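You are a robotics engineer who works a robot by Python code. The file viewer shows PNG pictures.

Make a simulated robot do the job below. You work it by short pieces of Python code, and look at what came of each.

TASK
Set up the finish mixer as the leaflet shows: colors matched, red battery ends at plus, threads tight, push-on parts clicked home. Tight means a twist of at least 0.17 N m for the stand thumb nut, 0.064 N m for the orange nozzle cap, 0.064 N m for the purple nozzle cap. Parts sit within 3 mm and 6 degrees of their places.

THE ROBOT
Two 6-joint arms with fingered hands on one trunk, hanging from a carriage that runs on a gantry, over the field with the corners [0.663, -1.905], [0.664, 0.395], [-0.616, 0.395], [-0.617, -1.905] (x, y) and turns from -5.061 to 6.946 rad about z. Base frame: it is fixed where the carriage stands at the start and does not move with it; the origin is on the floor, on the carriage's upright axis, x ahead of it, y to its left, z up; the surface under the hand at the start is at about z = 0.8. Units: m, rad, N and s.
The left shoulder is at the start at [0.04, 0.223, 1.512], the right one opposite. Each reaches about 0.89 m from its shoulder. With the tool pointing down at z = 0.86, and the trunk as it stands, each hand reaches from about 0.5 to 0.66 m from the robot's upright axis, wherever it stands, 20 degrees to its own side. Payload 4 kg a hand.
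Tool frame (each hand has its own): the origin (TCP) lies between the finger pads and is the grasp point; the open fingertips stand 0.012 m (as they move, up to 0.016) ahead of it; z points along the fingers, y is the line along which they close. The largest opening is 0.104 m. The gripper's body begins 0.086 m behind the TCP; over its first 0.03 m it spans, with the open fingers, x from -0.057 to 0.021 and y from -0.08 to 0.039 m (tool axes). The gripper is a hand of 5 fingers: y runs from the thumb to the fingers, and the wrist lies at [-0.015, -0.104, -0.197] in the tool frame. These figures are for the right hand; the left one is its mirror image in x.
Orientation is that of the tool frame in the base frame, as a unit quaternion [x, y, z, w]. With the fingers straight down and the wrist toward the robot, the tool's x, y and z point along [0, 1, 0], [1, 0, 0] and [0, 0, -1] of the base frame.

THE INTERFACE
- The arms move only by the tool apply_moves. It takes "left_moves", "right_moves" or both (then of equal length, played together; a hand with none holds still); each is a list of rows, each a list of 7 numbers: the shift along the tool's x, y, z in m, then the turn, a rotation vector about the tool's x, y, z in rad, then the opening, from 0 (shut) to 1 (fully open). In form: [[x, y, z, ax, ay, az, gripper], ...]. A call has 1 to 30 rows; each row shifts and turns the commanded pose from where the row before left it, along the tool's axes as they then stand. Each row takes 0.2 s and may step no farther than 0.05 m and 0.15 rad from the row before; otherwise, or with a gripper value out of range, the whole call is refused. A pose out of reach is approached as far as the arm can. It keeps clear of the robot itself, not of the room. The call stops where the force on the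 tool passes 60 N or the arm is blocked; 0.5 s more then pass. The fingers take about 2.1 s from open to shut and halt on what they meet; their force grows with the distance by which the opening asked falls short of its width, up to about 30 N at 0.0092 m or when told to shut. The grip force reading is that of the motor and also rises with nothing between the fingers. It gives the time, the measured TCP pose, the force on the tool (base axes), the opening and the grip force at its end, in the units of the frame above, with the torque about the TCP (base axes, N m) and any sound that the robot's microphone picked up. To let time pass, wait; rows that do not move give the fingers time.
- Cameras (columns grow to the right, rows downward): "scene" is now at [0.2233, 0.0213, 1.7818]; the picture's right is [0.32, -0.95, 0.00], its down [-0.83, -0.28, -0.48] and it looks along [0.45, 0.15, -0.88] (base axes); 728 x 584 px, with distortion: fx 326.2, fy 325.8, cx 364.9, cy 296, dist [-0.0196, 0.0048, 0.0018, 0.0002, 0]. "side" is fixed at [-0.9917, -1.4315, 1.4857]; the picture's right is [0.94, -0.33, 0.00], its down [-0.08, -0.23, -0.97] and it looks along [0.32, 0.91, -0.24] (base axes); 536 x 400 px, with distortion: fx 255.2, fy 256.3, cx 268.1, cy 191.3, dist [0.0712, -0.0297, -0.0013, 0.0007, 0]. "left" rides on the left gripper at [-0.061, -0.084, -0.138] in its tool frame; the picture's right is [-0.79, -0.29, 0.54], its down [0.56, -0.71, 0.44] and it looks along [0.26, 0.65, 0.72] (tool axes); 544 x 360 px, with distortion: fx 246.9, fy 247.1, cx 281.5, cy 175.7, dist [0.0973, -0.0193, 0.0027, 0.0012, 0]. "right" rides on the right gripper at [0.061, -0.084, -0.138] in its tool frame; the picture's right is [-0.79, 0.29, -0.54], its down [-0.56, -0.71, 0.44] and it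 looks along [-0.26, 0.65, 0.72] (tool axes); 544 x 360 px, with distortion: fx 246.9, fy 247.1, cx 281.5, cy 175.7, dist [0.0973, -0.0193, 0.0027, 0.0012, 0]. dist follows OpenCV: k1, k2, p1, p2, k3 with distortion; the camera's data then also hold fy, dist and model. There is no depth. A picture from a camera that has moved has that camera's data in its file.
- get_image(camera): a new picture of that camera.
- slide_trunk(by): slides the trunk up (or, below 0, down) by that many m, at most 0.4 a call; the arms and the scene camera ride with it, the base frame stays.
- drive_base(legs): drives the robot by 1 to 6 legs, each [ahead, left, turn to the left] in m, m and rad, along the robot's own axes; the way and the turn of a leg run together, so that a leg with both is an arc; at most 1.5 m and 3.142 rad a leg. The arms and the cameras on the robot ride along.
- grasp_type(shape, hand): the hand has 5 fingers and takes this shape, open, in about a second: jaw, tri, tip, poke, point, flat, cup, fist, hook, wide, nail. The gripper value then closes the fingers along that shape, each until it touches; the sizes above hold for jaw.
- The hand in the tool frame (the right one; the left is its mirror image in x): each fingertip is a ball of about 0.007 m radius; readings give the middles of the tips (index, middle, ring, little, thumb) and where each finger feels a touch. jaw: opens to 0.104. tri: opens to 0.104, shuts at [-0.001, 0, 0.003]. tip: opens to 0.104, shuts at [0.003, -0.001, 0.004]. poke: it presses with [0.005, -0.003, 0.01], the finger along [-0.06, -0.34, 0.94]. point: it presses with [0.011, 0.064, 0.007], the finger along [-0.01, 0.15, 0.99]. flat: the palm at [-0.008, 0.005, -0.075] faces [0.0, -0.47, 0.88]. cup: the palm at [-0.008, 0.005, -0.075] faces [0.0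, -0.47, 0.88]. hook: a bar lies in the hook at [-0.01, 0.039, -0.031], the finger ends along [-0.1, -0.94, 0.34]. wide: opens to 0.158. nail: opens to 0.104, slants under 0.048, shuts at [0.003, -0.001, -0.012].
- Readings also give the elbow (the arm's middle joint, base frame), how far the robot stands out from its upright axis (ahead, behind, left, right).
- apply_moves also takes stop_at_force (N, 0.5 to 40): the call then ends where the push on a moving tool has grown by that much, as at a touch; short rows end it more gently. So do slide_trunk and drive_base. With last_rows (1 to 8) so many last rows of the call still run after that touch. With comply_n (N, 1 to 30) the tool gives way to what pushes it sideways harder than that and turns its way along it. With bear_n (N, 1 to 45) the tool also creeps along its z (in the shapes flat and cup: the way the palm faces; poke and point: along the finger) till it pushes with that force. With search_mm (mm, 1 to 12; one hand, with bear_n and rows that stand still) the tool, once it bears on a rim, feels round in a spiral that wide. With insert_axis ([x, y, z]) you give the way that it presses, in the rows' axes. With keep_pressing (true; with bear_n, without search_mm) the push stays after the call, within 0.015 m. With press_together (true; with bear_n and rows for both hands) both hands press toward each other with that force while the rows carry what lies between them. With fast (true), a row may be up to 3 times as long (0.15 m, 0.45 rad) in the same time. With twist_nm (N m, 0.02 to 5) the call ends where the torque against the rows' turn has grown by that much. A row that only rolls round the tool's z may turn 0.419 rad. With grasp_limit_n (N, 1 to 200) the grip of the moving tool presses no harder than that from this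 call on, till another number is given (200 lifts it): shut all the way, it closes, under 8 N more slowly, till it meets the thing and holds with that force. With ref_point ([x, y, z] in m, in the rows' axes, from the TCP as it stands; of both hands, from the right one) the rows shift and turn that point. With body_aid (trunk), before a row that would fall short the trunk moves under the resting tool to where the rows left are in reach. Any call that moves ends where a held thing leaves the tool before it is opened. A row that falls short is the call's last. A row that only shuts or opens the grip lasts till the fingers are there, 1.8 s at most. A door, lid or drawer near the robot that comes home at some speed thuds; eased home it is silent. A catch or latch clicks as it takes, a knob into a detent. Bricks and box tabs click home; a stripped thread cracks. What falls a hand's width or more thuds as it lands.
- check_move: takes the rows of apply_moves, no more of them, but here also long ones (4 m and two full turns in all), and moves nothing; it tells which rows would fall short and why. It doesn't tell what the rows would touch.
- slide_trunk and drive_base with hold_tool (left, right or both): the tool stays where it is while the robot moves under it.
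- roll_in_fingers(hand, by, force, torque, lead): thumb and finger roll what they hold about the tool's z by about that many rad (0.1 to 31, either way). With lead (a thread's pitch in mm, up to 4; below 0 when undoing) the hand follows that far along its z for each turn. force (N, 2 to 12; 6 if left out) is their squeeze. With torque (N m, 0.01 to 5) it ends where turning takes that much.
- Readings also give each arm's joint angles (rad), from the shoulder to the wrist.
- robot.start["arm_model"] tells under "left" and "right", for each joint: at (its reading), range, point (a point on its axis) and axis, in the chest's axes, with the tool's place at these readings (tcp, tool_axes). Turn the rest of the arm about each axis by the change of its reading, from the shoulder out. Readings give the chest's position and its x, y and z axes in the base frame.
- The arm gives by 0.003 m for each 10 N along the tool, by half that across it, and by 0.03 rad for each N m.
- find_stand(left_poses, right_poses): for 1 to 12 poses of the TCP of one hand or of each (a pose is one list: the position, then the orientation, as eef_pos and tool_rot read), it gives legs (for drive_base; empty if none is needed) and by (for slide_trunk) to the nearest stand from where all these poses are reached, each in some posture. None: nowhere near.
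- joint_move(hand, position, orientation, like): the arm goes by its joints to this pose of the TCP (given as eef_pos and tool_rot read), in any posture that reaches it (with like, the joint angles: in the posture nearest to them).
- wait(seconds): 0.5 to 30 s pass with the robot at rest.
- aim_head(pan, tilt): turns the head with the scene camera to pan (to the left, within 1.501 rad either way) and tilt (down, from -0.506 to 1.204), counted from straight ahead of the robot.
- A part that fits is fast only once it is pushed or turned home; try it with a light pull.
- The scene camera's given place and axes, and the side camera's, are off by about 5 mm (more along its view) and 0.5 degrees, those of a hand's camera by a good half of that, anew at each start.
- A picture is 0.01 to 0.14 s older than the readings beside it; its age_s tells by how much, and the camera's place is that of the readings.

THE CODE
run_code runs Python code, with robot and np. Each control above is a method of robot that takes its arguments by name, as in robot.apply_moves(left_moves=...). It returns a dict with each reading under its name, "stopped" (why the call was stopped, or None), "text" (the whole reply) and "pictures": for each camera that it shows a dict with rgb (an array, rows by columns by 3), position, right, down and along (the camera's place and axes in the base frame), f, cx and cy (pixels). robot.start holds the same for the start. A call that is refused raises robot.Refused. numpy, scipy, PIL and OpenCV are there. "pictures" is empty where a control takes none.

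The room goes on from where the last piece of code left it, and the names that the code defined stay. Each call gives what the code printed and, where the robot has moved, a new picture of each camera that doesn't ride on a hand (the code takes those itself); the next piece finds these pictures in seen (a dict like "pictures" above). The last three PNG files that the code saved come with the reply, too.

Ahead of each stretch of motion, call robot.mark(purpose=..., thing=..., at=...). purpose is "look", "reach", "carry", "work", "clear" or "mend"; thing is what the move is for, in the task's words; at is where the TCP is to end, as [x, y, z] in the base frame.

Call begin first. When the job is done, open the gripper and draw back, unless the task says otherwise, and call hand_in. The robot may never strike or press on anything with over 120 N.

Request:
begin()

```text
The code runs in /workdir/runs/start0.
t: 0.0
left_eef_pos: [0.5214, 0.2993, 1.042]
left_tool_rot: [0.707, 0.707, 0.0, -0.001]
left_ft_force: [0.8, -0.2, 0.9]
left_wrist_torque: [-0.02, -0.01, 0.0]
left_finger_gap: 0.104
left_grip_force: 0.0
left_shape: jaw
left_fingertips: [[-0.011, 0.0577, 0.0036], [0.0097, 0.0595, 0.0043], [0.0312, 0.059, -0.0002], [0.0548, 0.0545, -0.0179], [-0.0002, -0.0592, 0.0024]]
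left_joint angles: [0.126, 0.091, 0.0, 1.747, 0.084, -1.227, 0.017]
left_elbow: [0.115, 0.2517, 1.1737]
right_eef_pos: [0.6345, -0.1315, 0.9811]
right_tool_rot: [0.707, 0.707, 0.0, -0.001]
right_ft_force: [0.0, 0.3, -0.7]
right_wrist_torque: [-0.01, 0.0, -0.03]
right_finger_gap: 0.1034
right_grip_force: 0.0
right_shape: jaw
right_fingertips: [[0.0103, 0.058, 0.0023], [-0.0099, 0.0589, 0.0035], [-0.031, 0.0596, 0.0004], [-0.0551, 0.0554, -0.018], [-0.0001, -0.0593, 0.0018]]
right_joint angles: [0.476, -0.257, 0.0, 0.981, -0.344, -0.838, 0.19]
right_elbow: [0.2216, -0.1369, 1.2314]
trunk travel left (down, up): [-0.685, 0.115]
robot x, y, heading: [-0.0012, -0.0001, 0.002]
stands out: [0.71, 0.094, 0.362, 0.291]
chest position: [-0.001, 0.0011, 1.5118]
chest axes: [[1.0, 0.0, 0.0], [0.0, 1.0, 0.0], [0.0, 0.0, 1.0]]
head pan, tilt: [0.325, 1.07]
at 0 s; pictures: scene, side
```

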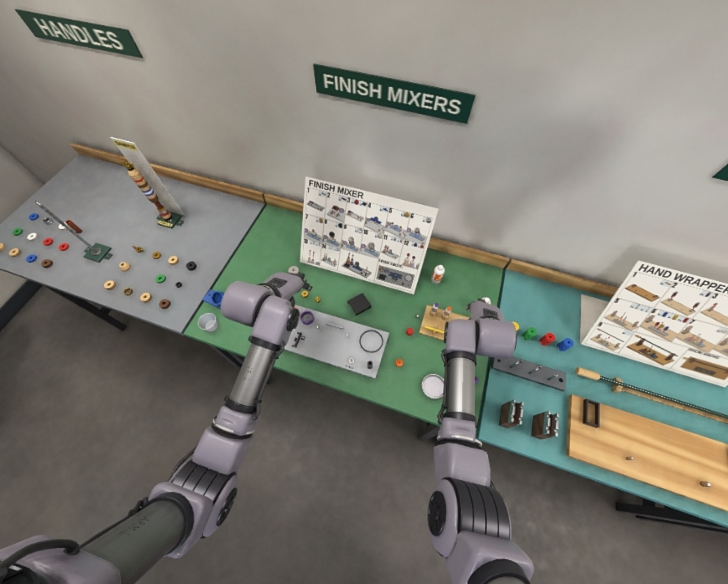

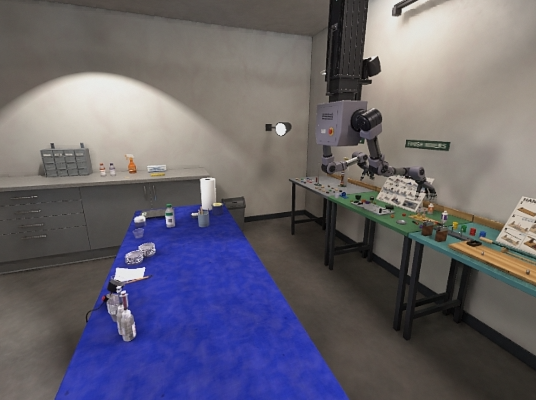

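```python
from PIL import Image
import cv2
print(robot.start.keys())
print(robot.start['arm_model'])
def save(p,name,scale=1,crop=None):
    im=Image.fromarray(p['rgb'] if isinstance(p,dict) else p)
    if crop: im=im.crop(crop)
    if scale!=1: im=im.resize((int(im.width*scale),int(im.height*scale)),Image.LANCZOS)
    im.save(name)
r=robot.get_image(camera='scene'); print(r.keys())
sc=r['pictures']['scene']; print({k:v for k,v in sc.items() if k!='rgb'})
save(sc,'a.png',7,(295,170,445,300))
L=robot.get_image(camera='left')['pictures']['left'];save(L,'l.png',2)
R=robot.get_image(camera='right')['pictures']['right'];save(R,'r.png',2)
```

```text
dict_keys(['stopped', 'text', 't', 'left_eef_pos', 'left_tool_rot', 'left_ft_force', 'left_wrist_torque', 'left_finger_gap', 'left_grip_force', 'left_shape', 'left_fingertips', 'left_joint angles', 'left_elbow', 'right_eef_pos', 'right_tool_rot', 'right_ft_force', 'right_wrist_torque', 'right_finger_gap', 'right_grip_force', 'right_shape', 'right_fingertips', 'right_joint angles', 'right_elbow', 'trunk travel left (down, up)', 'robot x, y, heading', 'stands out', 'chest position', 'chest axes', 'head pan, tilt', 'pictures', 'arm_model'])
{'left': {'at': [0.12549, 0.09146, 0.0, 1.74795, 0.08395, -1.22697, 0.01763], 'range': [[-1.15192, 2.96706], [-0.40143, 2.56563], [0.0, 0.0], [0.03491, 2.51327], [-2.86234, 2.86234], [-2.00713, 2.00713], [-3.00197, 3.00197]], 'point': [[0.04, 0.1524, 0.0], [0.04, 0.223, 0.0], [0.0529, 0.2324, -0.102], [0.1129, 0.2544, -0.3362], [0.2163, 0.2555, -0.3356], [0.4177, 0.3147, -0.2725], [0.4508, 0.3147, -0.3164]], 'axis': [[0.0, -1.0, 0.0], [0.9921, 0.0, 0.1252], [0.0, 0.0, 0.0], [0.0114, -0.9958, -0.0906], [-0.9546, 0.0161, -0.2973], [-0.0136, -0.9999, -0.0105], [-0.6019, -0.0002, 0.7986]], 'slides':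 [False, False, False, False, False, False, False], 'tcp': [0.5221, 0.2997, -0.4697], 'tool_axes': [[-0.0005, 1.0, -0.0001], [1.0, 0.0005, 0.0001], [0.0001, -0.0001, -1.0]]}, 'right': {'at': [0.47717, -0.25674, 0.0, 0.98122, -0.34348, -0.83689, 0.19111], 'range': [[-1.15192, 2.96706], [-0.40143, 2.56563], [0.0, 0.0], [0.03491, 2.51327], [-2.86234, 2.86234], [-2.00713, 2.00713], [-3.00197, 3.00197]], 'point': [[0.04, -0.1523, 0.0], [0.04, -0.223, 0.0], [0.0859, -0.1968, -0.0887], [0.2197, -0.1356, -0.2818], [0.3134, -0.1153, -0.3206], [0.5298, -0.147, -0.3337], [0.5629, -0.147, -0.3776]], 'axis': [[0.0, -1.0, 0.0], [-0.8883, 0.0, -0.4592], [0.0, 0.0, 0.0], [0.1166, -0.9672, -0.2255], [0.9853, 0.1412, -0.0961], [0.1518, -0.9818, 0.114], [0.6018, 0.0003, -0.7986]], 'slides': [False, False, False, False, False, False, False], 'tcp': [0.6342, -0.132, -0.5309], 'tool_axes': [[-0.0002, 1.0, 0.0002], [1.0, 0.0002, 0.0], [0.0, 0.0002, -1.0]]}}
dict_keys(['stopped', 'text', 'taken', 'pictures'])
{'position': array([0.2233, 0.0213, 1.7818]), 'right': array([ 0.3189, -0.9478,  0.    ]), 'down': array([-0.8317, -0.2798, -0.4796]), 'along': array([ 0.4546,  0.1529, -0.8775]), 'f': 326.2, 'cx': 364.9, 'cy': 296.0, 'fy': 325.8, 'dist': array([-0.0196,  0.0048,  0.0018,  0.0002,  0.    ]), 'model': 'radial', 'age_s': 0.039}
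at 0 s; pictures: a.png, l.png, r.png
```

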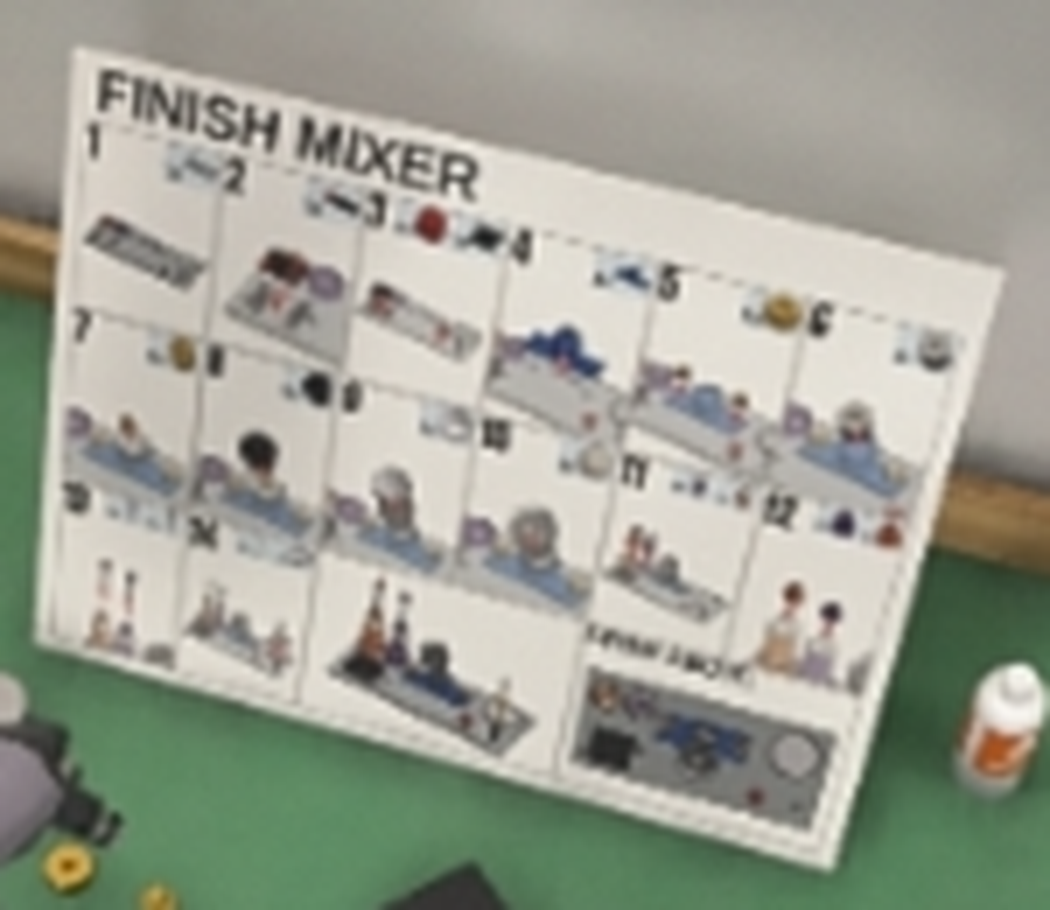

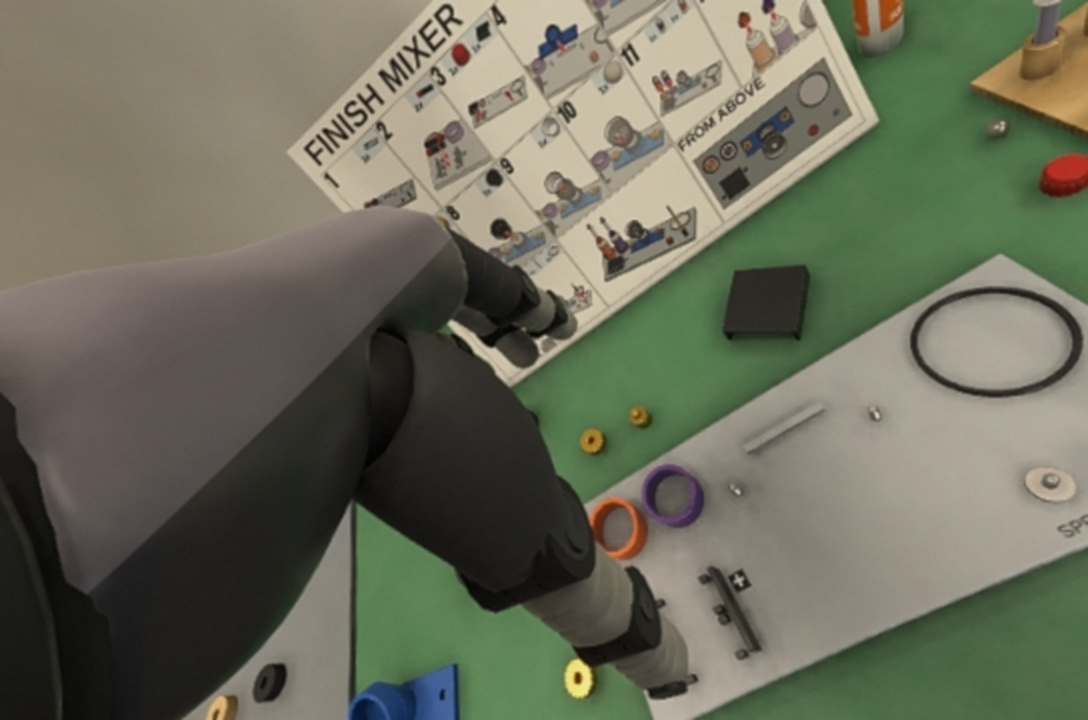

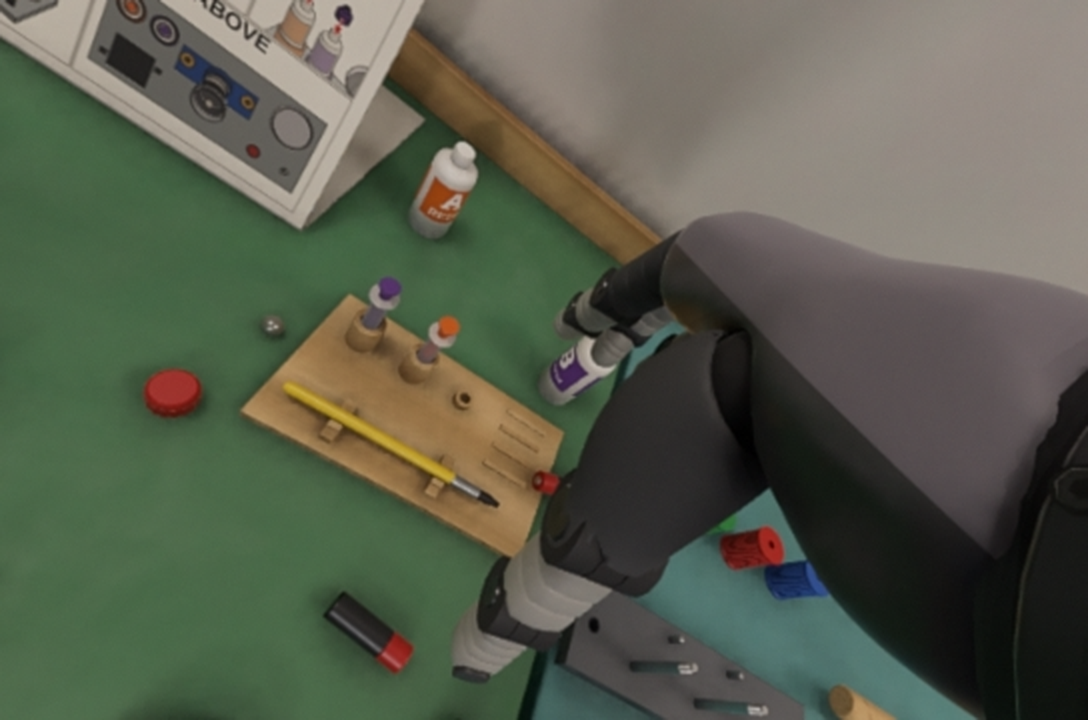

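```python
save(sc,'a.png',4.5,(185,240,525,440))
save(L,'l.png',4,(130,0,450,200))
save(R,'r.png',4,(0,0,320,360))
```

```text
at 0 s; pictures: a.png, l.png, r.png
```

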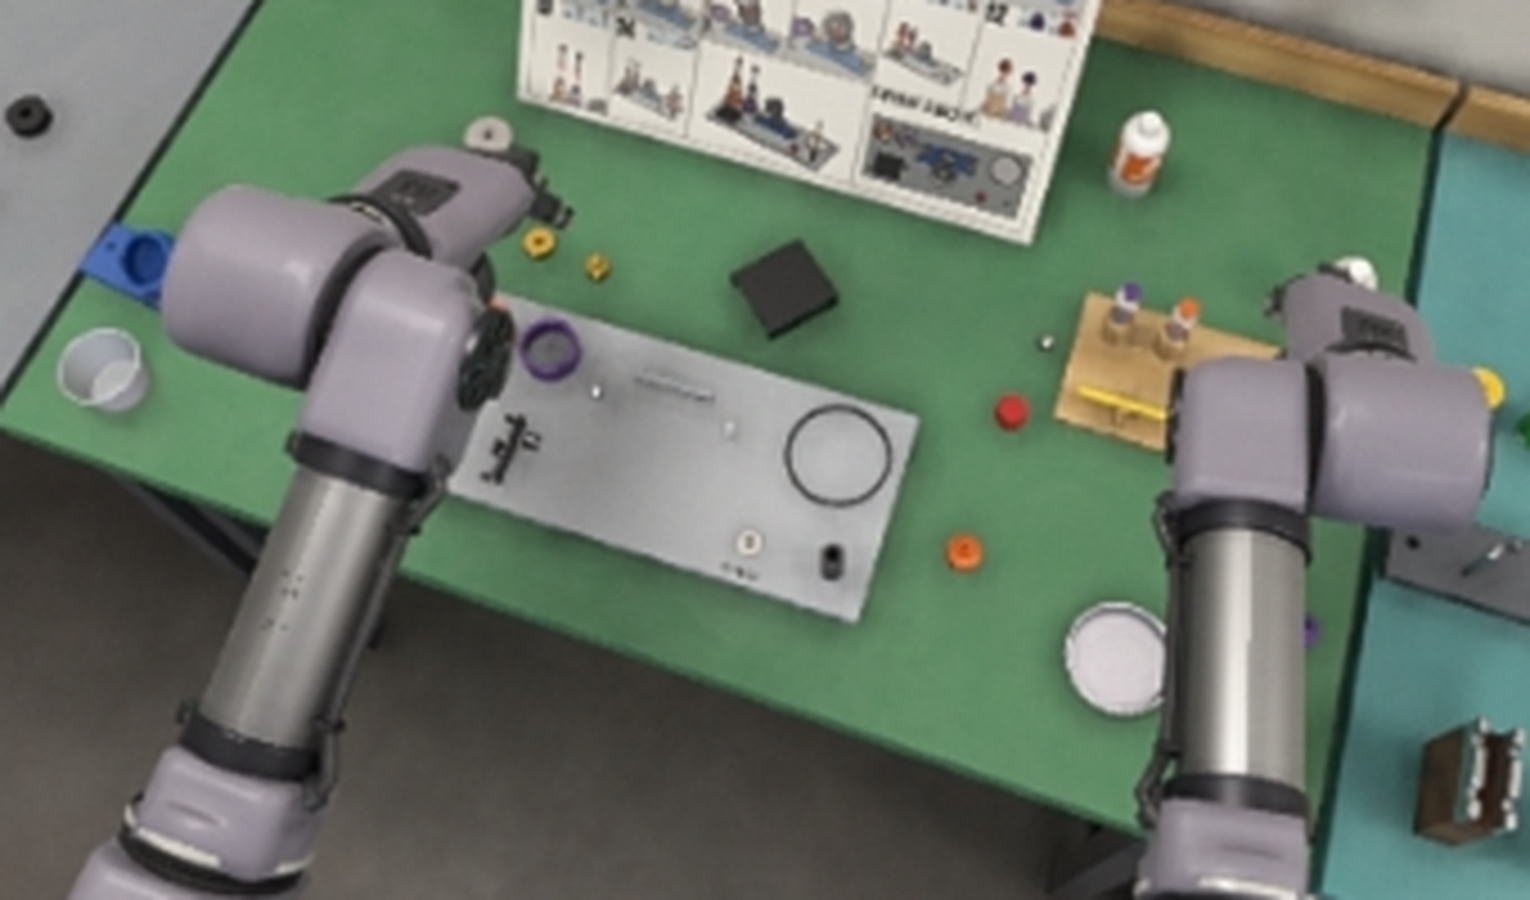

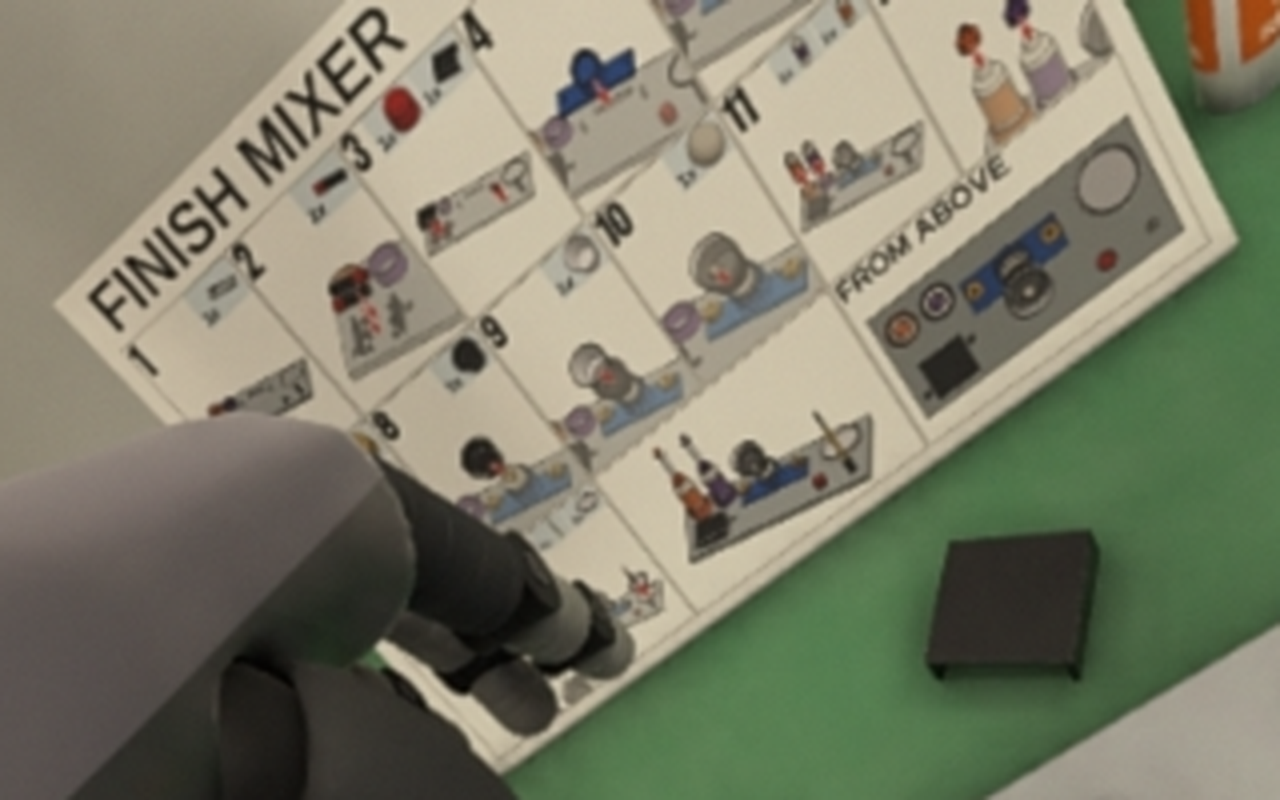

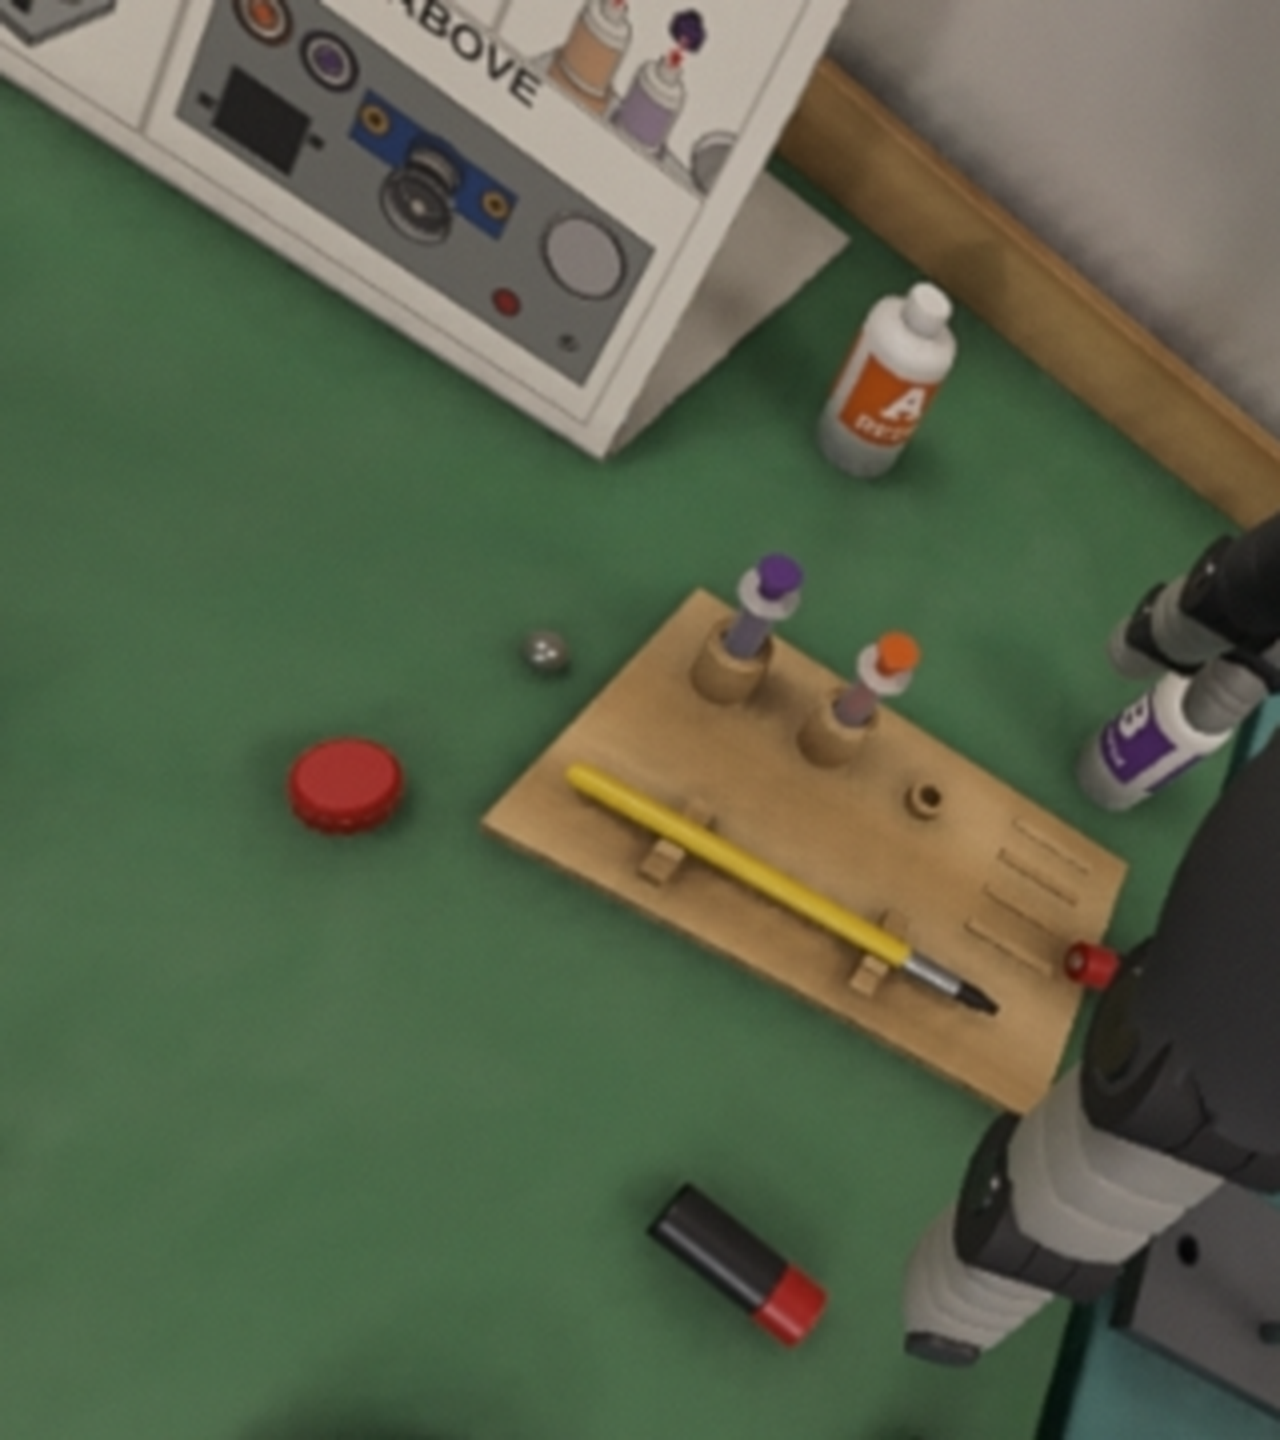

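```python
from scipy.spatial.transform import Rotation as Rot, Slerp
np.set_printoptions(precision=4,suppress=True,linewidth=160)
def Kd(p):
    return np.array([[p['f'],0,p['cx']],[0,p.get('fy',p['f']),p['cy']],[0,0,1.]]), np.array(p.get('dist',np.zeros(5)),float)
def camR(p): 
    M=np.array([p['right'],p['down'],p['along']],float).T
    U,_,Vt=np.linalg.svd(M); return U@Vt
def ray(p,u,v):
    K,d=Kd(p)
    x=cv2.undistortPointsIter(np.array([[[u,v]]],float),K,d,None,None,(3,50,1e-9))[0,0]
    w=camR(p)@np.array([x[0],x[1],1.]); return np.array(p['position'],float),w/np.linalg.norm(w)
def hit(p,u,v,z=0.8):
    o,w=ray(p,u,v); return o+w*(z-o[2])/w[2]
def proj(p,X):
    K,d=Kd(p); X=np.atleast_2d(np.array(X,float))
    Xc=(X-np.array(p['position']))@camR(p)
    uv,_=cv2.projectPoints(Xc,np.zeros(3),np.zeros(3),K,d); return uv[:,0,:].squeeze()
def tri(obs):
    A=np.zeros((3,3));b=np.zeros(3);rs=[]
    for p,u,v in obs:
        o,w=ray(p,u,v);M=np.eye(3)-np.outer(w,w);A+=M;b+=M@o;rs.append((o,M))
    X=np.linalg.solve(A,b); return X,[round(float(np.linalg.norm(M@(X-o))),4) for o,M in rs]
def s45(u,v): return (185+u/4.5-0.5,240+v/4.5-0.5)
def h2(u,v): return (u/2-.25,v/2-.25)
print('redknob',tri([(sc,*s45(1011,411)),(L,*h2(1066,172)),(R,*h2(172,388))]))
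print('ball',tri([(sc,*s45(1046,342)),(L,*h2(998,129)),(R,*h2(272,326))]))
print('plate corner',tri([(sc,*s45(920,417)),(L,*h2(1001,255))]))
print('leaflet BR',tri([(sc,*s45(1031,243)),(L,*h2(878,121)),(R,*h2(302,229))]))
print('leaflet TL',tri([(sc,295+78/7-.5,170+48/7-.5),(L,*h2(288,152))]))
print('leaflet BL',tri([(sc,*s45(518,98)),(L,*h2(511,386))]))
for n,uv in dict(cup=(110,385),blue=(140,262),disc=(488,135),nut1=(538,242),nut2=(597,266),cover=(785,288),orcap=(964,552),dish=(1118,660),purcap=(1308,632),A=(1133,182),ring=(838,455),pur=(550,350),post=(832,570),spd=(749,543),tblL=(0,425),tblR=(1320,880),tblFR=(1440,130)).items():
    print(n,hit(sc,*s45(*uv),0.805))
print(L['position'],R['position'])
```

```text
redknob (array([0.6508, 0.0114, 0.8082]), [0.0042, 0.0031, 0.0027])
ball (array([0.7131, 0.0011, 0.802 ]), [0.0047, 0.0033, 0.0022])
plate corner (array([0.6187, 0.0746, 0.8191]), [0.0034, 0.0034])
leaflet BR (array([0.7924, 0.0327, 0.7977]), [0.005, 0.0035, 0.0016])
leaflet TL (array([0.9508, 0.4635, 1.0576]), [0.0015, 0.0015])
leaflet BL (array([0.8148, 0.475 , 0.7639]), [0.0054, 0.0054])
cup [0.4646 0.6402 0.805 ]
blue [0.5607 0.6731 0.805 ]
disc [0.7499 0.47   0.805 ]
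nut1 [0.6729 0.3928 0.805 ]
nut2 [0.668  0.3421 0.805 ]
cover [0.6956 0.2014 0.805 ]
orcap [0.5427 0.0191 0.805 ]
dish [ 0.5046 -0.0971  0.805 ]
purcap [ 0.5629 -0.2132  0.805 ]
A [ 0.8703 -0.0254  0.805 ]
ring [0.5821 0.1225 0.805 ]
pur [0.5924 0.3478 0.805 ]
post [0.5021 0.1006 0.805 ]
spd [0.5019 0.1604 0.805 ]
tblL [0.412  0.6989 0.805 ]
tblR [ 0.4123 -0.2459  0.805 ]
tblFR [ 0.997  -0.2476  0.805 ]
[0.4375 0.2404 1.1785] [ 0.5498 -0.0717  1.1189]
at 0 s; pictures: none, as the robot has not moved
```

```python
open('lib.py','w').write(r'''
import numpy as np, cv2
from PIL import Image, ImageDraw
from scipy.spatial.transform import Rotation as Rot, Slerp
''')
AM=robot.start['arm_model']
ST=dict(robot.start)
JI=[0,1,3,4,5,6]
def _fk(h,q):
    m=AM[h]; Rm=np.eye(3); t=np.zeros(3); ax=[];pt=[]
    for i in range(7):
        a=np.array(m['axis'][i],float); p=np.array(m['point'][i],float)
        n=np.linalg.norm(a)
        pt.append(Rm@p+t); ax.append(Rm@(a/n) if n>0 else a)
        if n==0: continue
        a=a/n; th=q[i]-m['at'][i]
        Kx=np.array([[0,-a[2],a[1]],[a[2],0,-a[0]],[-a[1],a[0],0]])
        Ri=np.eye(3)+np.sin(th)*Kx+(1-np.cos(th))*Kx@Kx
        t=t+Rm@(p-Ri@p); Rm=Rm@Ri
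    T0=np.array(m['tool_axes'],float).T
    return Rm@np.array(m['tcp'])+t, Rm@T0, ax, pt
def Rz(a): return Rot.from_rotvec([0,0,a]).as_matrix()
def Ry(a): return Rot.from_rotvec([0,a,0]).as_matrix()
def Rx(a): return Rot.from_rotvec([a,0,0]).as_matrix()
def rv(M): return Rot.from_matrix(M).as_rotvec()
D0=np.array([[0,1,0],[1,0,0],[0,0,-1.]]).T
def stand():
    return np.array(ST['chest position'],float), np.array(ST['chest axes'],float).T
def mkstand(x,y,z,yaw=0): return np.array([x,y,z],float),Rz(yaw)
def ik(h,P,Rm,q0=None,st=None,it=60):
    c,C=st if st is not None else stand()
    Pc=C.T@(np.array(P)-c); Rc=C.T@Rm
    q=np.array(ST[h+'_joint angles'] if q0 is None else q0,float)
    rg=np.array(AM[h]['range'])
    for k in range(it):
        p,Rr,ax,pt=_fk(h,q)
        e=np.r_[Pc-p,0.3*rv(Rc@Rr.T)]
        if np.linalg.norm(e)<2e-4: break
        J=np.array([np.r_[np.cross(ax[i],p-pt[i]),0.3*ax[i]] for i in JI]).T
        dq=J.T@np.linalg.solve(J@J.T+1e-4*np.eye(6),e)
        s=np.abs(dq).max()
        if s>0.3: dq*=0.3/s
        q[JI]+=dq; q=np.clip(q,rg[:,0],rg[:,1])
    return q,float(np.linalg.norm(e))
def margin(h,q):
    rg=np.array(AM[h]['range']); return float(min(min(q[i]-rg[i,0],rg[i,1]-q[i]) for i in JI))
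def links(h,q,st=None):
    c,C=st if st is not None else stand()
    p,Rr,ax,pt=_fk(h,q); return c+C@pt[3], c+C@pt[5]
for z in (1.512,1.41,1.31):
    print('chest z',z)
    for x in (0.3,0.35,0.4,0.45,0.5,0.55,0.6,0.65,0.7,0.75):
        s=''
        for y in np.arange(0.15,-0.66,-0.05):
            q,e=ik('right',[x,y,0.82],D0,st=mkstand(0,0,z))
            s+= (' %5.2f'%q[5]) if e<1e-3 and margin('right',q)>0.03 else '   .  '
        print('%.2f'%x,s)
print(np.arange(0.15,-0.66,-0.05))
r=robot.check_move(right_moves=[[0,-0.25,0.0,0,0,0,1]]);print(r)
```

```text
chest z 1.512
0.30    .     .     .     .     .     .   -0.39 -0.43 -0.45 -0.46 -0.44 -0.42 -0.39 -0.38 -0.40 -0.49   .  
0.35    .     .     .     .     .   -0.38 -0.43 -0.47 -0.50 -0.50 -0.49 -0.47 -0.45 -0.44 -0.46 -0.56   .  
0.40    .     .     .     .     .   -0.41 -0.45 -0.49 -0.51 -0.52 -0.52 -0.50 -0.49 -0.48 -0.51   .     .  
0.45    .     .     .     .   -0.37 -0.41 -0.45 -0.49 -0.51 -0.52 -0.52 -0.51 -0.50 -0.49   .     .     .  
0.50    .     .     .   -0.34 -0.34 -0.37 -0.41 -0.45 -0.47 -0.48 -0.48 -0.47 -0.46   .     .     .     .  
0.55    .     .     .     .     .   -0.24 -0.29 -0.34 -0.37 -0.38 -0.37   .     .     .     .     .     .  
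0.60    .     .     .     .     .     .     .     .     .     .     .     .     .     .     .     .     .  
0.65    .     .     .     .     .     .     .     .     .     .     .     .     .     .     .     .     .  
0.70    .     .     .     .     .     .     .     .     .     .     .     .     .     .     .     .     .  
0.75    .     .     .     .     .     .     .     .     .     .     .     .     .     .     .     .     .  
chest z 1.41
0.30    .     .     .     .     .     .     .   -0.75 -0.77 -0.75 -0.69 -0.61 -0.52 -0.43 -0.37 -0.36 -0.45
0.35    .     .     .     .     .     .     .   -0.80 -0.82 -0.81 -0.77 -0.70 -0.62 -0.55 -0.50 -0.50 -0.57
0.40    .     .     .     .     .     .   -0.79 -0.84 -0.86 -0.85 -0.82 -0.76 -0.70 -0.65 -0.61 -0.62 -0.67
0.45    .     .     .     .     .     .   -0.81 -0.85 -0.87 -0.87 -0.84 -0.80 -0.76 -0.71 -0.69 -0.69 -0.73
0.50    .     .     .     .     .     .   -0.80 -0.84 -0.86 -0.86 -0.84 -0.81 -0.77 -0.74 -0.72 -0.71   .  
0.55    .     .     .     .     .   -0.73 -0.77 -0.80 -0.82 -0.82 -0.81 -0.78 -0.75 -0.72 -0.68   .     .  
0.60    .     .     .     .   -0.61 -0.66 -0.70 -0.73 -0.74 -0.74 -0.73 -0.71 -0.67   .     .     .     .  
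0.65    .     .     .     .     .   -0.48 -0.54 -0.58 -0.59 -0.59 -0.55   .     .     .     .     .     .  
0.70    .     .     .     .     .     .     .     .     .     .     .     .     .     .     .     .     .  
0.75    .     .     .     .     .     .     .     .     .     .     .     .     .     .     .     .     .  
chest z 1.31
0.30    .     .     .     .     .     .     .     .   -1.09 -1.03 -0.90 -0.71 -0.47   .     .     .    0.15
0.35    .     .     .     .     .     .     .   -1.12 -1.15 -1.11 -1.01 -0.86 -0.68 -0.50 -0.35 -0.27 -0.35
0.40    .     .     .     .     .     .     .   -1.15 -1.18 -1.16 -1.09 -0.98 -0.84 -0.72 -0.62 -0.58 -0.62
0.45    .     .     .     .     .     .     .   -1.17 -1.19 -1.18 -1.13 -1.05 -0.95 -0.86 -0.80 -0.77 -0.80
0.50    .     .     .     .     .     .   -1.11 -1.16 -1.18 -1.17 -1.14 -1.08 -1.02 -0.95 -0.90 -0.88 -0.89
0.55    .     .     .     .     .     .   -1.09 -1.13 -1.15 -1.14 -1.12 -1.08 -1.03 -0.98 -0.94 -0.91   .  
0.60    .     .     .     .     .   -0.99 -1.04 -1.07 -1.09 -1.09 -1.07 -1.04 -1.00 -0.96 -0.91   .     .  
0.65    .     .     .     .     .   -0.92 -0.95 -0.98 -1.00 -1.00 -0.98 -0.95 -0.91 -0.84   .     .     .  
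0.70    .     .     .     .   -0.69 -0.76 -0.81 -0.84 -0.85 -0.84 -0.81 -0.74   .     .     .     .     .  
0.75    .     .     .     .     .     .     .     .     .     .     .     .     .     .     .     .     .  
[ 0.15  0.1   0.05 -0.   -0.05 -0.1  -0.15 -0.2  -0.25 -0.3  -0.35 -0.4  -0.45 -0.5  -0.55 -0.6  -0.65]
{'stopped': None, 'text': "right hand would fall short: row 1 (row 1: the arm would meet the robot's body; short by 0.25 m and 0.0 rad; no clear posture reaches the last pose from here; it does with the tool turned by [0.524, 0.0, 0.0] rad about the base axes; with body_aid the robot looks for a place from which the rows are in reach)\nright fingertips at the last pose, as now bent (base frame): [[0.442, -0.121, 0.978], [0.443, -0.142, 0.977], [0.443, -0.163, 0.981], [0.439, -0.187, 0.999], [0.325, -0.132, 0.979]]", 'right hand would fall short': "row 1 (row 1: the arm would meet the robot's body; short by 0.25 m and 0.0 rad; no clear posture reaches the last pose from here; it does with the tool turned by [0.524, 0.0, 0.0] rad about the base axes; with body_aid the robot looks for a place from which the rows are in reach)", 'right fingertips at the last pose, as now bent (base frame)': [[0.442, -0.121, 0.978], [0.443, -0.142, 0.977], [0.443, -0.163, 0.981], [0.439, -0.187, 0.999], [0.325, -0.132, 0.979]], 'pictures': {}}
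at 0 s; pictures: scene, side
```

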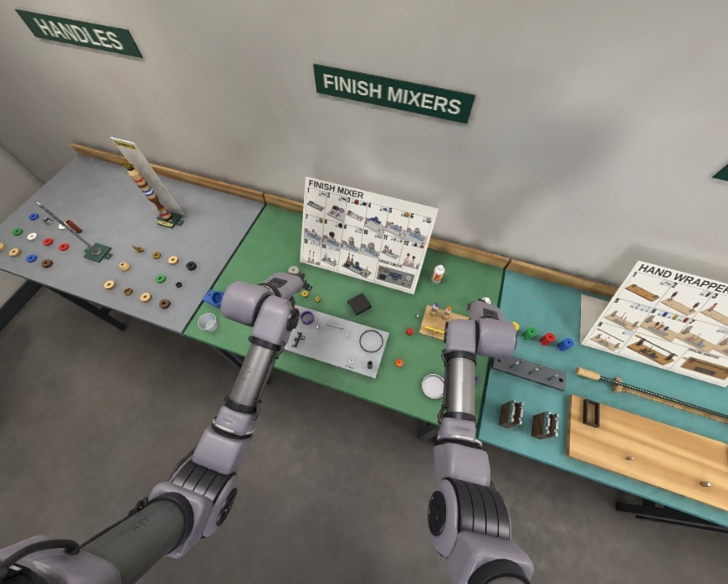

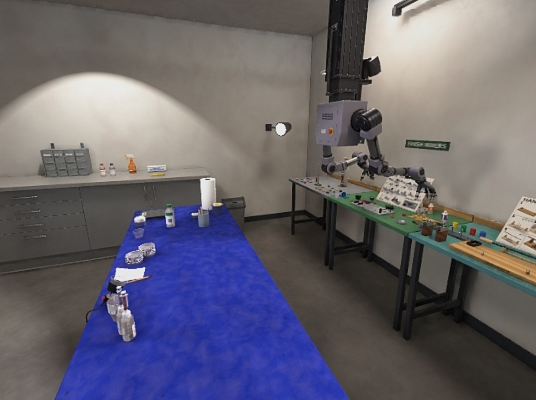

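```python
GR={'left':1.0,'right':1.0}
LOG=[]
def upd(r,show=True,hs=('left','right')):
    for k,v in r.items():
        if k not in('pictures','text'): ST[k]=v
    LOG.append({k:v for k,v in r.items() if k!='pictures'})
    if show:
        known=('t:','left_','right_','trunk travel','robot x','stands out','chest ','head pan')
        ex=[l for l in r['text'].split('\n') if l.strip() and not l.startswith(known)]
        print('t',r.get('t'),'stopped:',r.get('stopped'),'|',' | '.join(ex))
        for h in hs:
            P,Rm=pose(h)
            print(' ',h,'P',P,'rot',np.round(np.degrees(rv(Rm@D0.T)),1),'F',r.get(h+'_ft_force'),'T',r.get(h+'_wrist_torque'),'gap',r.get(h+'_finger_gap'),'grip',r.get(h+'_grip_force'))
            for l in r['text'].split('\n'):
                if l.startswith(h+'_') and not any(l.startswith(h+'_'+k) for k in('eef_pos','tool_rot','ft_force:','wrist_torque:','finger_gap','grip_force','shape','fingertips:','joint angles','elbow')): print('   ',l)
    return r
def pose(h): return np.array(ST[h+'_eef_pos'],float),Rot.from_quat(ST[h+'_tool_rot']).as_matrix()
def ori(yaw=0,pitch=0,roll=0):
    # degrees; yaw about base z, pitch>0 = fingers swing forward, roll>0 about base x (fingers swing to left)
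    return Rz(np.radians(yaw))@Ry(-np.radians(pitch))@Rx(np.radians(roll))@D0
def dense(P0,R0,g0,wps,blend=0.03):
    # wps: list of (P,R,g); returns dense samples with rounded corners
    pts=[(np.array(P0,float),R0,g0)]
    for w in wps:
        pts.append((np.array(w[0],float),w[1] if w[1] is not None else pts[-1][1],w[2] if len(w)>2 and w[2] is not None else pts[-1][2]))
    def lerp(a,b,t): return (a[0]+(b[0]-a[0])*t, Rot.from_rotvec(rv(b[1]@a[1].T)*t).as_matrix()@a[1], a[2]+(b[2]-a[2])*t)
    out=[pts[0]];cur=pts[0]
    for i in range(1,len(pts)):
        if i<len(pts)-1 and blend>0:
            l1=np.linalg.norm(pts[i][0]-pts[i-1][0]);l2=np.linalg.norm(pts[i+1][0]-pts[i][0])
            a=lerp(pts[i],pts[i-1],min(0.45,blend/max(l1,1e-6)));b=lerp(pts[i],pts[i+1],min(0.45,blend/max(l2,1e-6)))
            out+=[lerp(cur,a,t) for t in np.linspace(0,1,41)[1:]]
            out+=[lerp(lerp(a,pts[i],t),lerp(pts[i],b,t),t) for t in np.linspace(0,1,21)[1:]]
            cur=b
        else:
            out+=[lerp(cur,pts[i],t) for t in np.linspace(0,1,41)[1:]];cur=pts[i]
    return out
def cost(D,step,astep):
    s=[0]
    for a,b in zip(D[:-1],D[1:]):
        s.append(s[-1]+max(np.linalg.norm(b[0]-a[0])/step,np.linalg.norm(rv(b[1]@a[1].T))/astep,abs(b[2]-a[2])/0.12,1e-9))
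    return np.array(s)
def sample(D,s,n,ease=True):
    if ease and n>=4:
        w=np.ones(n);w[0]=w[-1]=0.5
        ts=np.cumsum(w)/w.sum()*s[-1]
    else: ts=np.linspace(0,s[-1],n+1)[1:]
    out=[]
    for t in ts:
        i=int(min(max(np.searchsorted(s,t),1),len(D)-1));f=min(1,max(0,(t-s[i-1])/(s[i]-s[i-1])));a,b=D[i-1],D[i]
        out.append((a[0]+(b[0]-a[0])*f,Rot.from_rotvec(rv(b[1]@a[1].T)*f).as_matrix()@a[1],a[2]+(b[2]-a[2])*f))
    return out
def torows(P,Rm,S):
    rows=[]
    for p,r,g in S:
        rows.append([float(x) for x in np.r_[Rm.T@(p-P),rv(Rm.T@r),min(1,max(0,g))]]);P,Rm=p,r
    return rows
def plan(step=0.04,astep=0.12,blend=0.03,**hw):
    Ds={h:dense(*pose(h),GR[h],w,blend) for h,w in hw.items() if w}
    ss={h:cost(D,step,astep) for h,D in Ds.items()}
    m=max(s[-1] for s in ss.values()); n=max(1,int(np.ceil(m-1e-6)))
    if n>=4: n+=1
    Ss={h:sample(Ds[h],ss[h],n) for h in Ds}
    return {h:torows(*pose(h),Ss[h]) for h in Ds},Ss
def feas(h,S,st=None,q=None):
    worst=0;mm=9;m5=9;dq=0
    q=np.array(ST[h+'_joint angles'] if q is None else q,float)
    for p,r,*_ in S:
        q2,e=ik(h,p,r,q,st);dq=max(dq,np.abs(q2-q).max());q=q2;worst=max(worst,e);mm=min(mm,margin(h,q));m5=min(m5,abs(q[5]))
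    return dict(err=round(worst,4),marg=round(mm,2),sing=round(m5,2),dq=round(dq,2),q=np.round(q,2))
def go(left=None,right=None,step=0.04,astep=0.12,blend=0.03,dry=False,force=False,tail=0,**kw):
    rows,Ss=plan(step,astep,blend,left=left,right=right)
    for h in rows: rows[h]+= [[0,0,0,0,0,0,rows[h][-1][6]]]*tail
    n=len(next(iter(rows.values())))
    ok=True
    for h in rows:
        f=feas(h,Ss[h])
        if dry or f['err']>0.002: print(h,n,'rows',f)
    if n<=30:
        c=robot.check_move(**{h+'_moves':rows[h] for h in rows})
        bad=[l for l in c['text'].split('\n') if 'fall short' in l]
        if bad: print('CHECK',bad); ok=False
    if dry: return ok
    if not ok and not force: raise RuntimeError('would fall short')
    for i in range(0,n,30):
        r=robot.apply_moves(**{h+'_moves':rows[h][i:i+30] for h in rows},**kw)
        upd(r,hs=tuple(rows))
        for h in rows: GR[h]=rows[h][min(i+29,n-1)][6]
        if r['stopped']: break
    return r
def mv(h,wps,**kw): return go(**{h:wps},**kw)
PICS={}
def pic(cam,name=None,n=1):
    p=dict(robot.get_image(camera=cam)['pictures'][cam])
    if n>1:
        a=[p['rgb'].astype(float)]+[robot.get_image(camera=cam)['pictures'][cam]['rgb'].astype(float) for _ in range(n-1)]
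        p['rgb']=np.clip(np.mean(a,0)+.5,0,255).astype(np.uint8)
    p['cam']=cam
    if cam in('left','right'): p['tool']=pose(cam)
    p['stand']=stand(); p['base']=ST['robot x, y, heading']
    if name: PICS[name]=p
    return p
S0=pic('scene','S0',4);L0=pic('left','L0',4);R0=pic('right','R0',4)
print(np.abs(L0['rgb'].astype(float)-L['rgb']).mean())
CAMT={}
for h,p in(('left',L0),('right',R0)):
    P,Rm=pose(h);CAMT[h]=(Rm.T@(p['position']-P),Rm.T@camR(p));print(CAMT[h])
def fake(h,P,Rm):
    p=dict(PICS['L0' if h=='left' else 'R0']);M=Rm@CAMT[h][1]
    p.update(position=P+Rm@CAMT[h][0],right=M[:,0],down=M[:,1],along=M[:,2]);return p
LB=np.array([0.792,0.033,0.80]);LU=np.array([0.159,0,0.258]);LY=np.array([0,0.43,0]);LN=np.array([-0.851,0,0.525])
from matplotlib.path import Path as MP
handmask=MP([(0,140),(190,100),(225,105),(292,150),(290,175),(255,190),(300,260),(330,285),(350,350),(350,360),(0,360)])
hp=np.array([[-0.011,0.065,0.011],[0.031,0.066,0.008],[0.06,0.06,-0.012],[0,-0.067,0.01],[0,0.074,-0.03],[0.06,0.04,-0.09]])
rng=np.random.default_rng(0)
from scipy.optimize import minimize
def score(x,a0,a1,b0,b1):
    P=x[:3];Rm=ori(*x[3:]*100);p=fake('left',P,Rm)
    G=np.array([LB+LY*a+LU*b for a in np.linspace(a0,a1,6) for b in np.linspace(b0,b1,6)])
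    uv=proj(p,G);du=np.linalg.norm(proj(p,G+LY*0.001/0.43)-uv,axis=1);dv=np.linalg.norm(proj(p,G+LU*0.001/0.303)-uv,axis=1)
    out=np.maximum(0,np.maximum(np.maximum(4-uv[:,0],uv[:,0]-540),np.maximum(4-uv[:,1],uv[:,1]-356))).sum()/50+0.3*handmask.contains_points(uv).sum()
    H=P+hp@Rm.T
    clr=min(((H-LB)@LN).min()-0.035,H[:,2].min()-0.87)
    return -np.sqrt(du*dv).mean()-np.sqrt(du*dv).min()+out+max(0,-clr)*100+0.3*(x[3:]**2).sum()
from scipy.optimize import differential_evolution as de
for reg in((0.03,0.97,0.05,0.88),(0.48,0.97,0.05,0.88),(0.03,0.52,0.3,0.88)):
    o=de(score,[(0.6,0.95),(0.1,0.6),(0.88,1.2),(-.6,.6),(-.1,.7),(-.5,.5)],args=reg,seed=0,maxiter=60,popsize=12,polish=False)
    print(reg,o.x,o.fun,ik('left',o.x[:3],ori(*o.x[3:]*100),st=mkstand(0.1,0.1,1.41)))
```

```text
2.605021105664488
(array([-0.0587, -0.0841, -0.1365]), array([[-0.7892,  0.5574,  0.2578],
       [-0.2872, -0.706 ,  0.6474],
       [ 0.5429,  0.4369,  0.7172]]))
(array([ 0.06  , -0.0849, -0.1376]), array([[-0.7874, -0.5597, -0.2584],
       [ 0.2875, -0.7041,  0.6492],
       [-0.5453,  0.4369,  0.7154]]))
Traceback (most recent call last):
  File "code5", line 113, in <module>
    from matplotlib.path import Path as MP
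ModuleNotFoundError: No module named 'matplotlib'
at 0 s; pictures: none, as the robot has not moved
```

```python
hm=np.array([(0,140),(190,100),(225,105),(292,150),(290,175),(255,190),(300,260),(330,285),(350,350),(350,360),(0,360)],np.float32)
hp=np.array([[-0.011,0.065,0.011],[0.031,0.066,0.008],[0.06,0.06,-0.012],[0,-0.067,0.01],[0,0.074,-0.03],[0.06,0.04,-0.09]])
def score(x,a0,a1,b0,b1):
    P=x[:3];Rm=ori(*x[3:]*100);p=fake('left',P,Rm)
    G=np.array([LB+LY*a+LU*b for a in np.linspace(a0,a1,6) for b in np.linspace(b0,b1,6)])
    uv=proj(p,G);du=np.linalg.norm(proj(p,G+LY*0.001/0.43)-uv,axis=1);dv=np.linalg.norm(proj(p,G+LU*0.001/0.303)-uv,axis=1)
    out=np.maximum(0,np.maximum(np.maximum(4-uv[:,0],uv[:,0]-540),np.maximum(4-uv[:,1],uv[:,1]-356))).sum()/50+0.3*sum(cv2.pointPolygonTest(hm,(float(a),float(b)),False)>0 for a,b in np.clip(uv,-1e4,1e4))
    H=P+hp@Rm.T
    clr=min(((H-LB)@LN).min()-0.035,H[:,2].min()-0.87)
    return -min(3,np.sqrt(du*dv).mean())-min(3,np.sqrt(du*dv).min())+out+max(0,-clr)*100+0.3*(x[3:]**2).sum()
from scipy.optimize import differential_evolution as de
for reg in((0.03,0.97,0.05,0.88),(0.48,0.97,0.05,0.88),(0.03,0.52,0.3,0.88)):
    o=de(score,[(0.6,0.95),(0.1,0.6),(0.88,1.2),(-.6,.6),(-.1,.7),(-.5,.5)],args=reg,seed=0,maxiter=60,popsize=12,polish=False)
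    print(reg,o.x,o.fun,ik('left',o.x[:3],ori(*o.x[3:]*100),st=mkstand(0.1,0.1,1.41)))
```

```text
(0.03, 0.97, 0.05, 0.88) [ 0.6435  0.4878  0.9455  0.0551  0.134  -0.3539] -1.212857210662257 (array([ 0.0665,  0.6179,  0.    ,  1.4983,  1.3179, -0.7129, -0.1316]), 2.290901852254515e-06)
(0.48, 0.97, 0.05, 0.88) [ 0.751   0.478   0.9113  0.1665  0.1614 -0.3765] -1.916633132750533 (array([ 0.4098,  0.3916,  0.    ,  1.0233,  1.2233, -0.583 , -0.2896]), 4.216361749654166e-06)
(0.03, 0.52, 0.3, 0.88) [ 0.8647  0.203   1.0733 -0.4481  0.0406  0.4065] -2.117296050276443 (array([ 0.7671, -0.3384,  0.    ,  0.9403, -0.3616, -0.7633, -0.7637]), 5.8870777458791204e-05)
at 0 s; pictures: none, as the robot has not moved
```

```python
robot.mark(purpose="look",thing="leaflet",at=[0.60,0.52,0.95])
r=upd(robot.drive_base(legs=[[0.08,0.22,0]]))
r=upd(robot.slide_trunk(by=-0.09))
print(ST['robot x, y, heading'],ST['chest position'],ST['chest axes'])
S1=pic('scene','S1',4);L1=pic('left','L1',4);R1=pic('right','R1',4)
save(S1,'a.png',2);save(L1,'l.png',2);save(R1,'r.png',2)
```

```text
t 1.6 stopped: None | 
  left P [0.6027 0.5206 1.0435] rot [0.1 0.1 0. ] F [0.2, 0.2, -0.1] T [-0.05, 0.0, -0.02] gap 0.104 grip 0.0
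  right P [0.7158 0.0898 0.9814] rot [0.1 0.1 0. ] F [-0.2, -0.1, -0.3] T [-0.03, 0.01, -0.01] gap 0.1034 grip 0.1
t 3.3 stopped: None | 
  left P [0.6026 0.5206 0.9538] rot [0.1 0.1 0. ] F [0.4, 0.0, 0.2] T [0.01, -0.01, -0.02] gap 0.104 grip 0.1
  right P [0.7147 0.0881 0.8925] rot [0.1 0.1 0. ] F [0.1, 0.8, 0.4] T [-0.02, -0.03, -0.01] gap 0.1034 grip 0.0
[0.0798, 0.2187, 0.004] [0.0794, 0.2196, 1.4218] [[1.0, 0.0, 0.0001], [0.0, 1.0, 0.0], [-0.0001, 0.0, 1.0]]
at 3 s; pictures: scene, side, a.png, l.png, r.png
```

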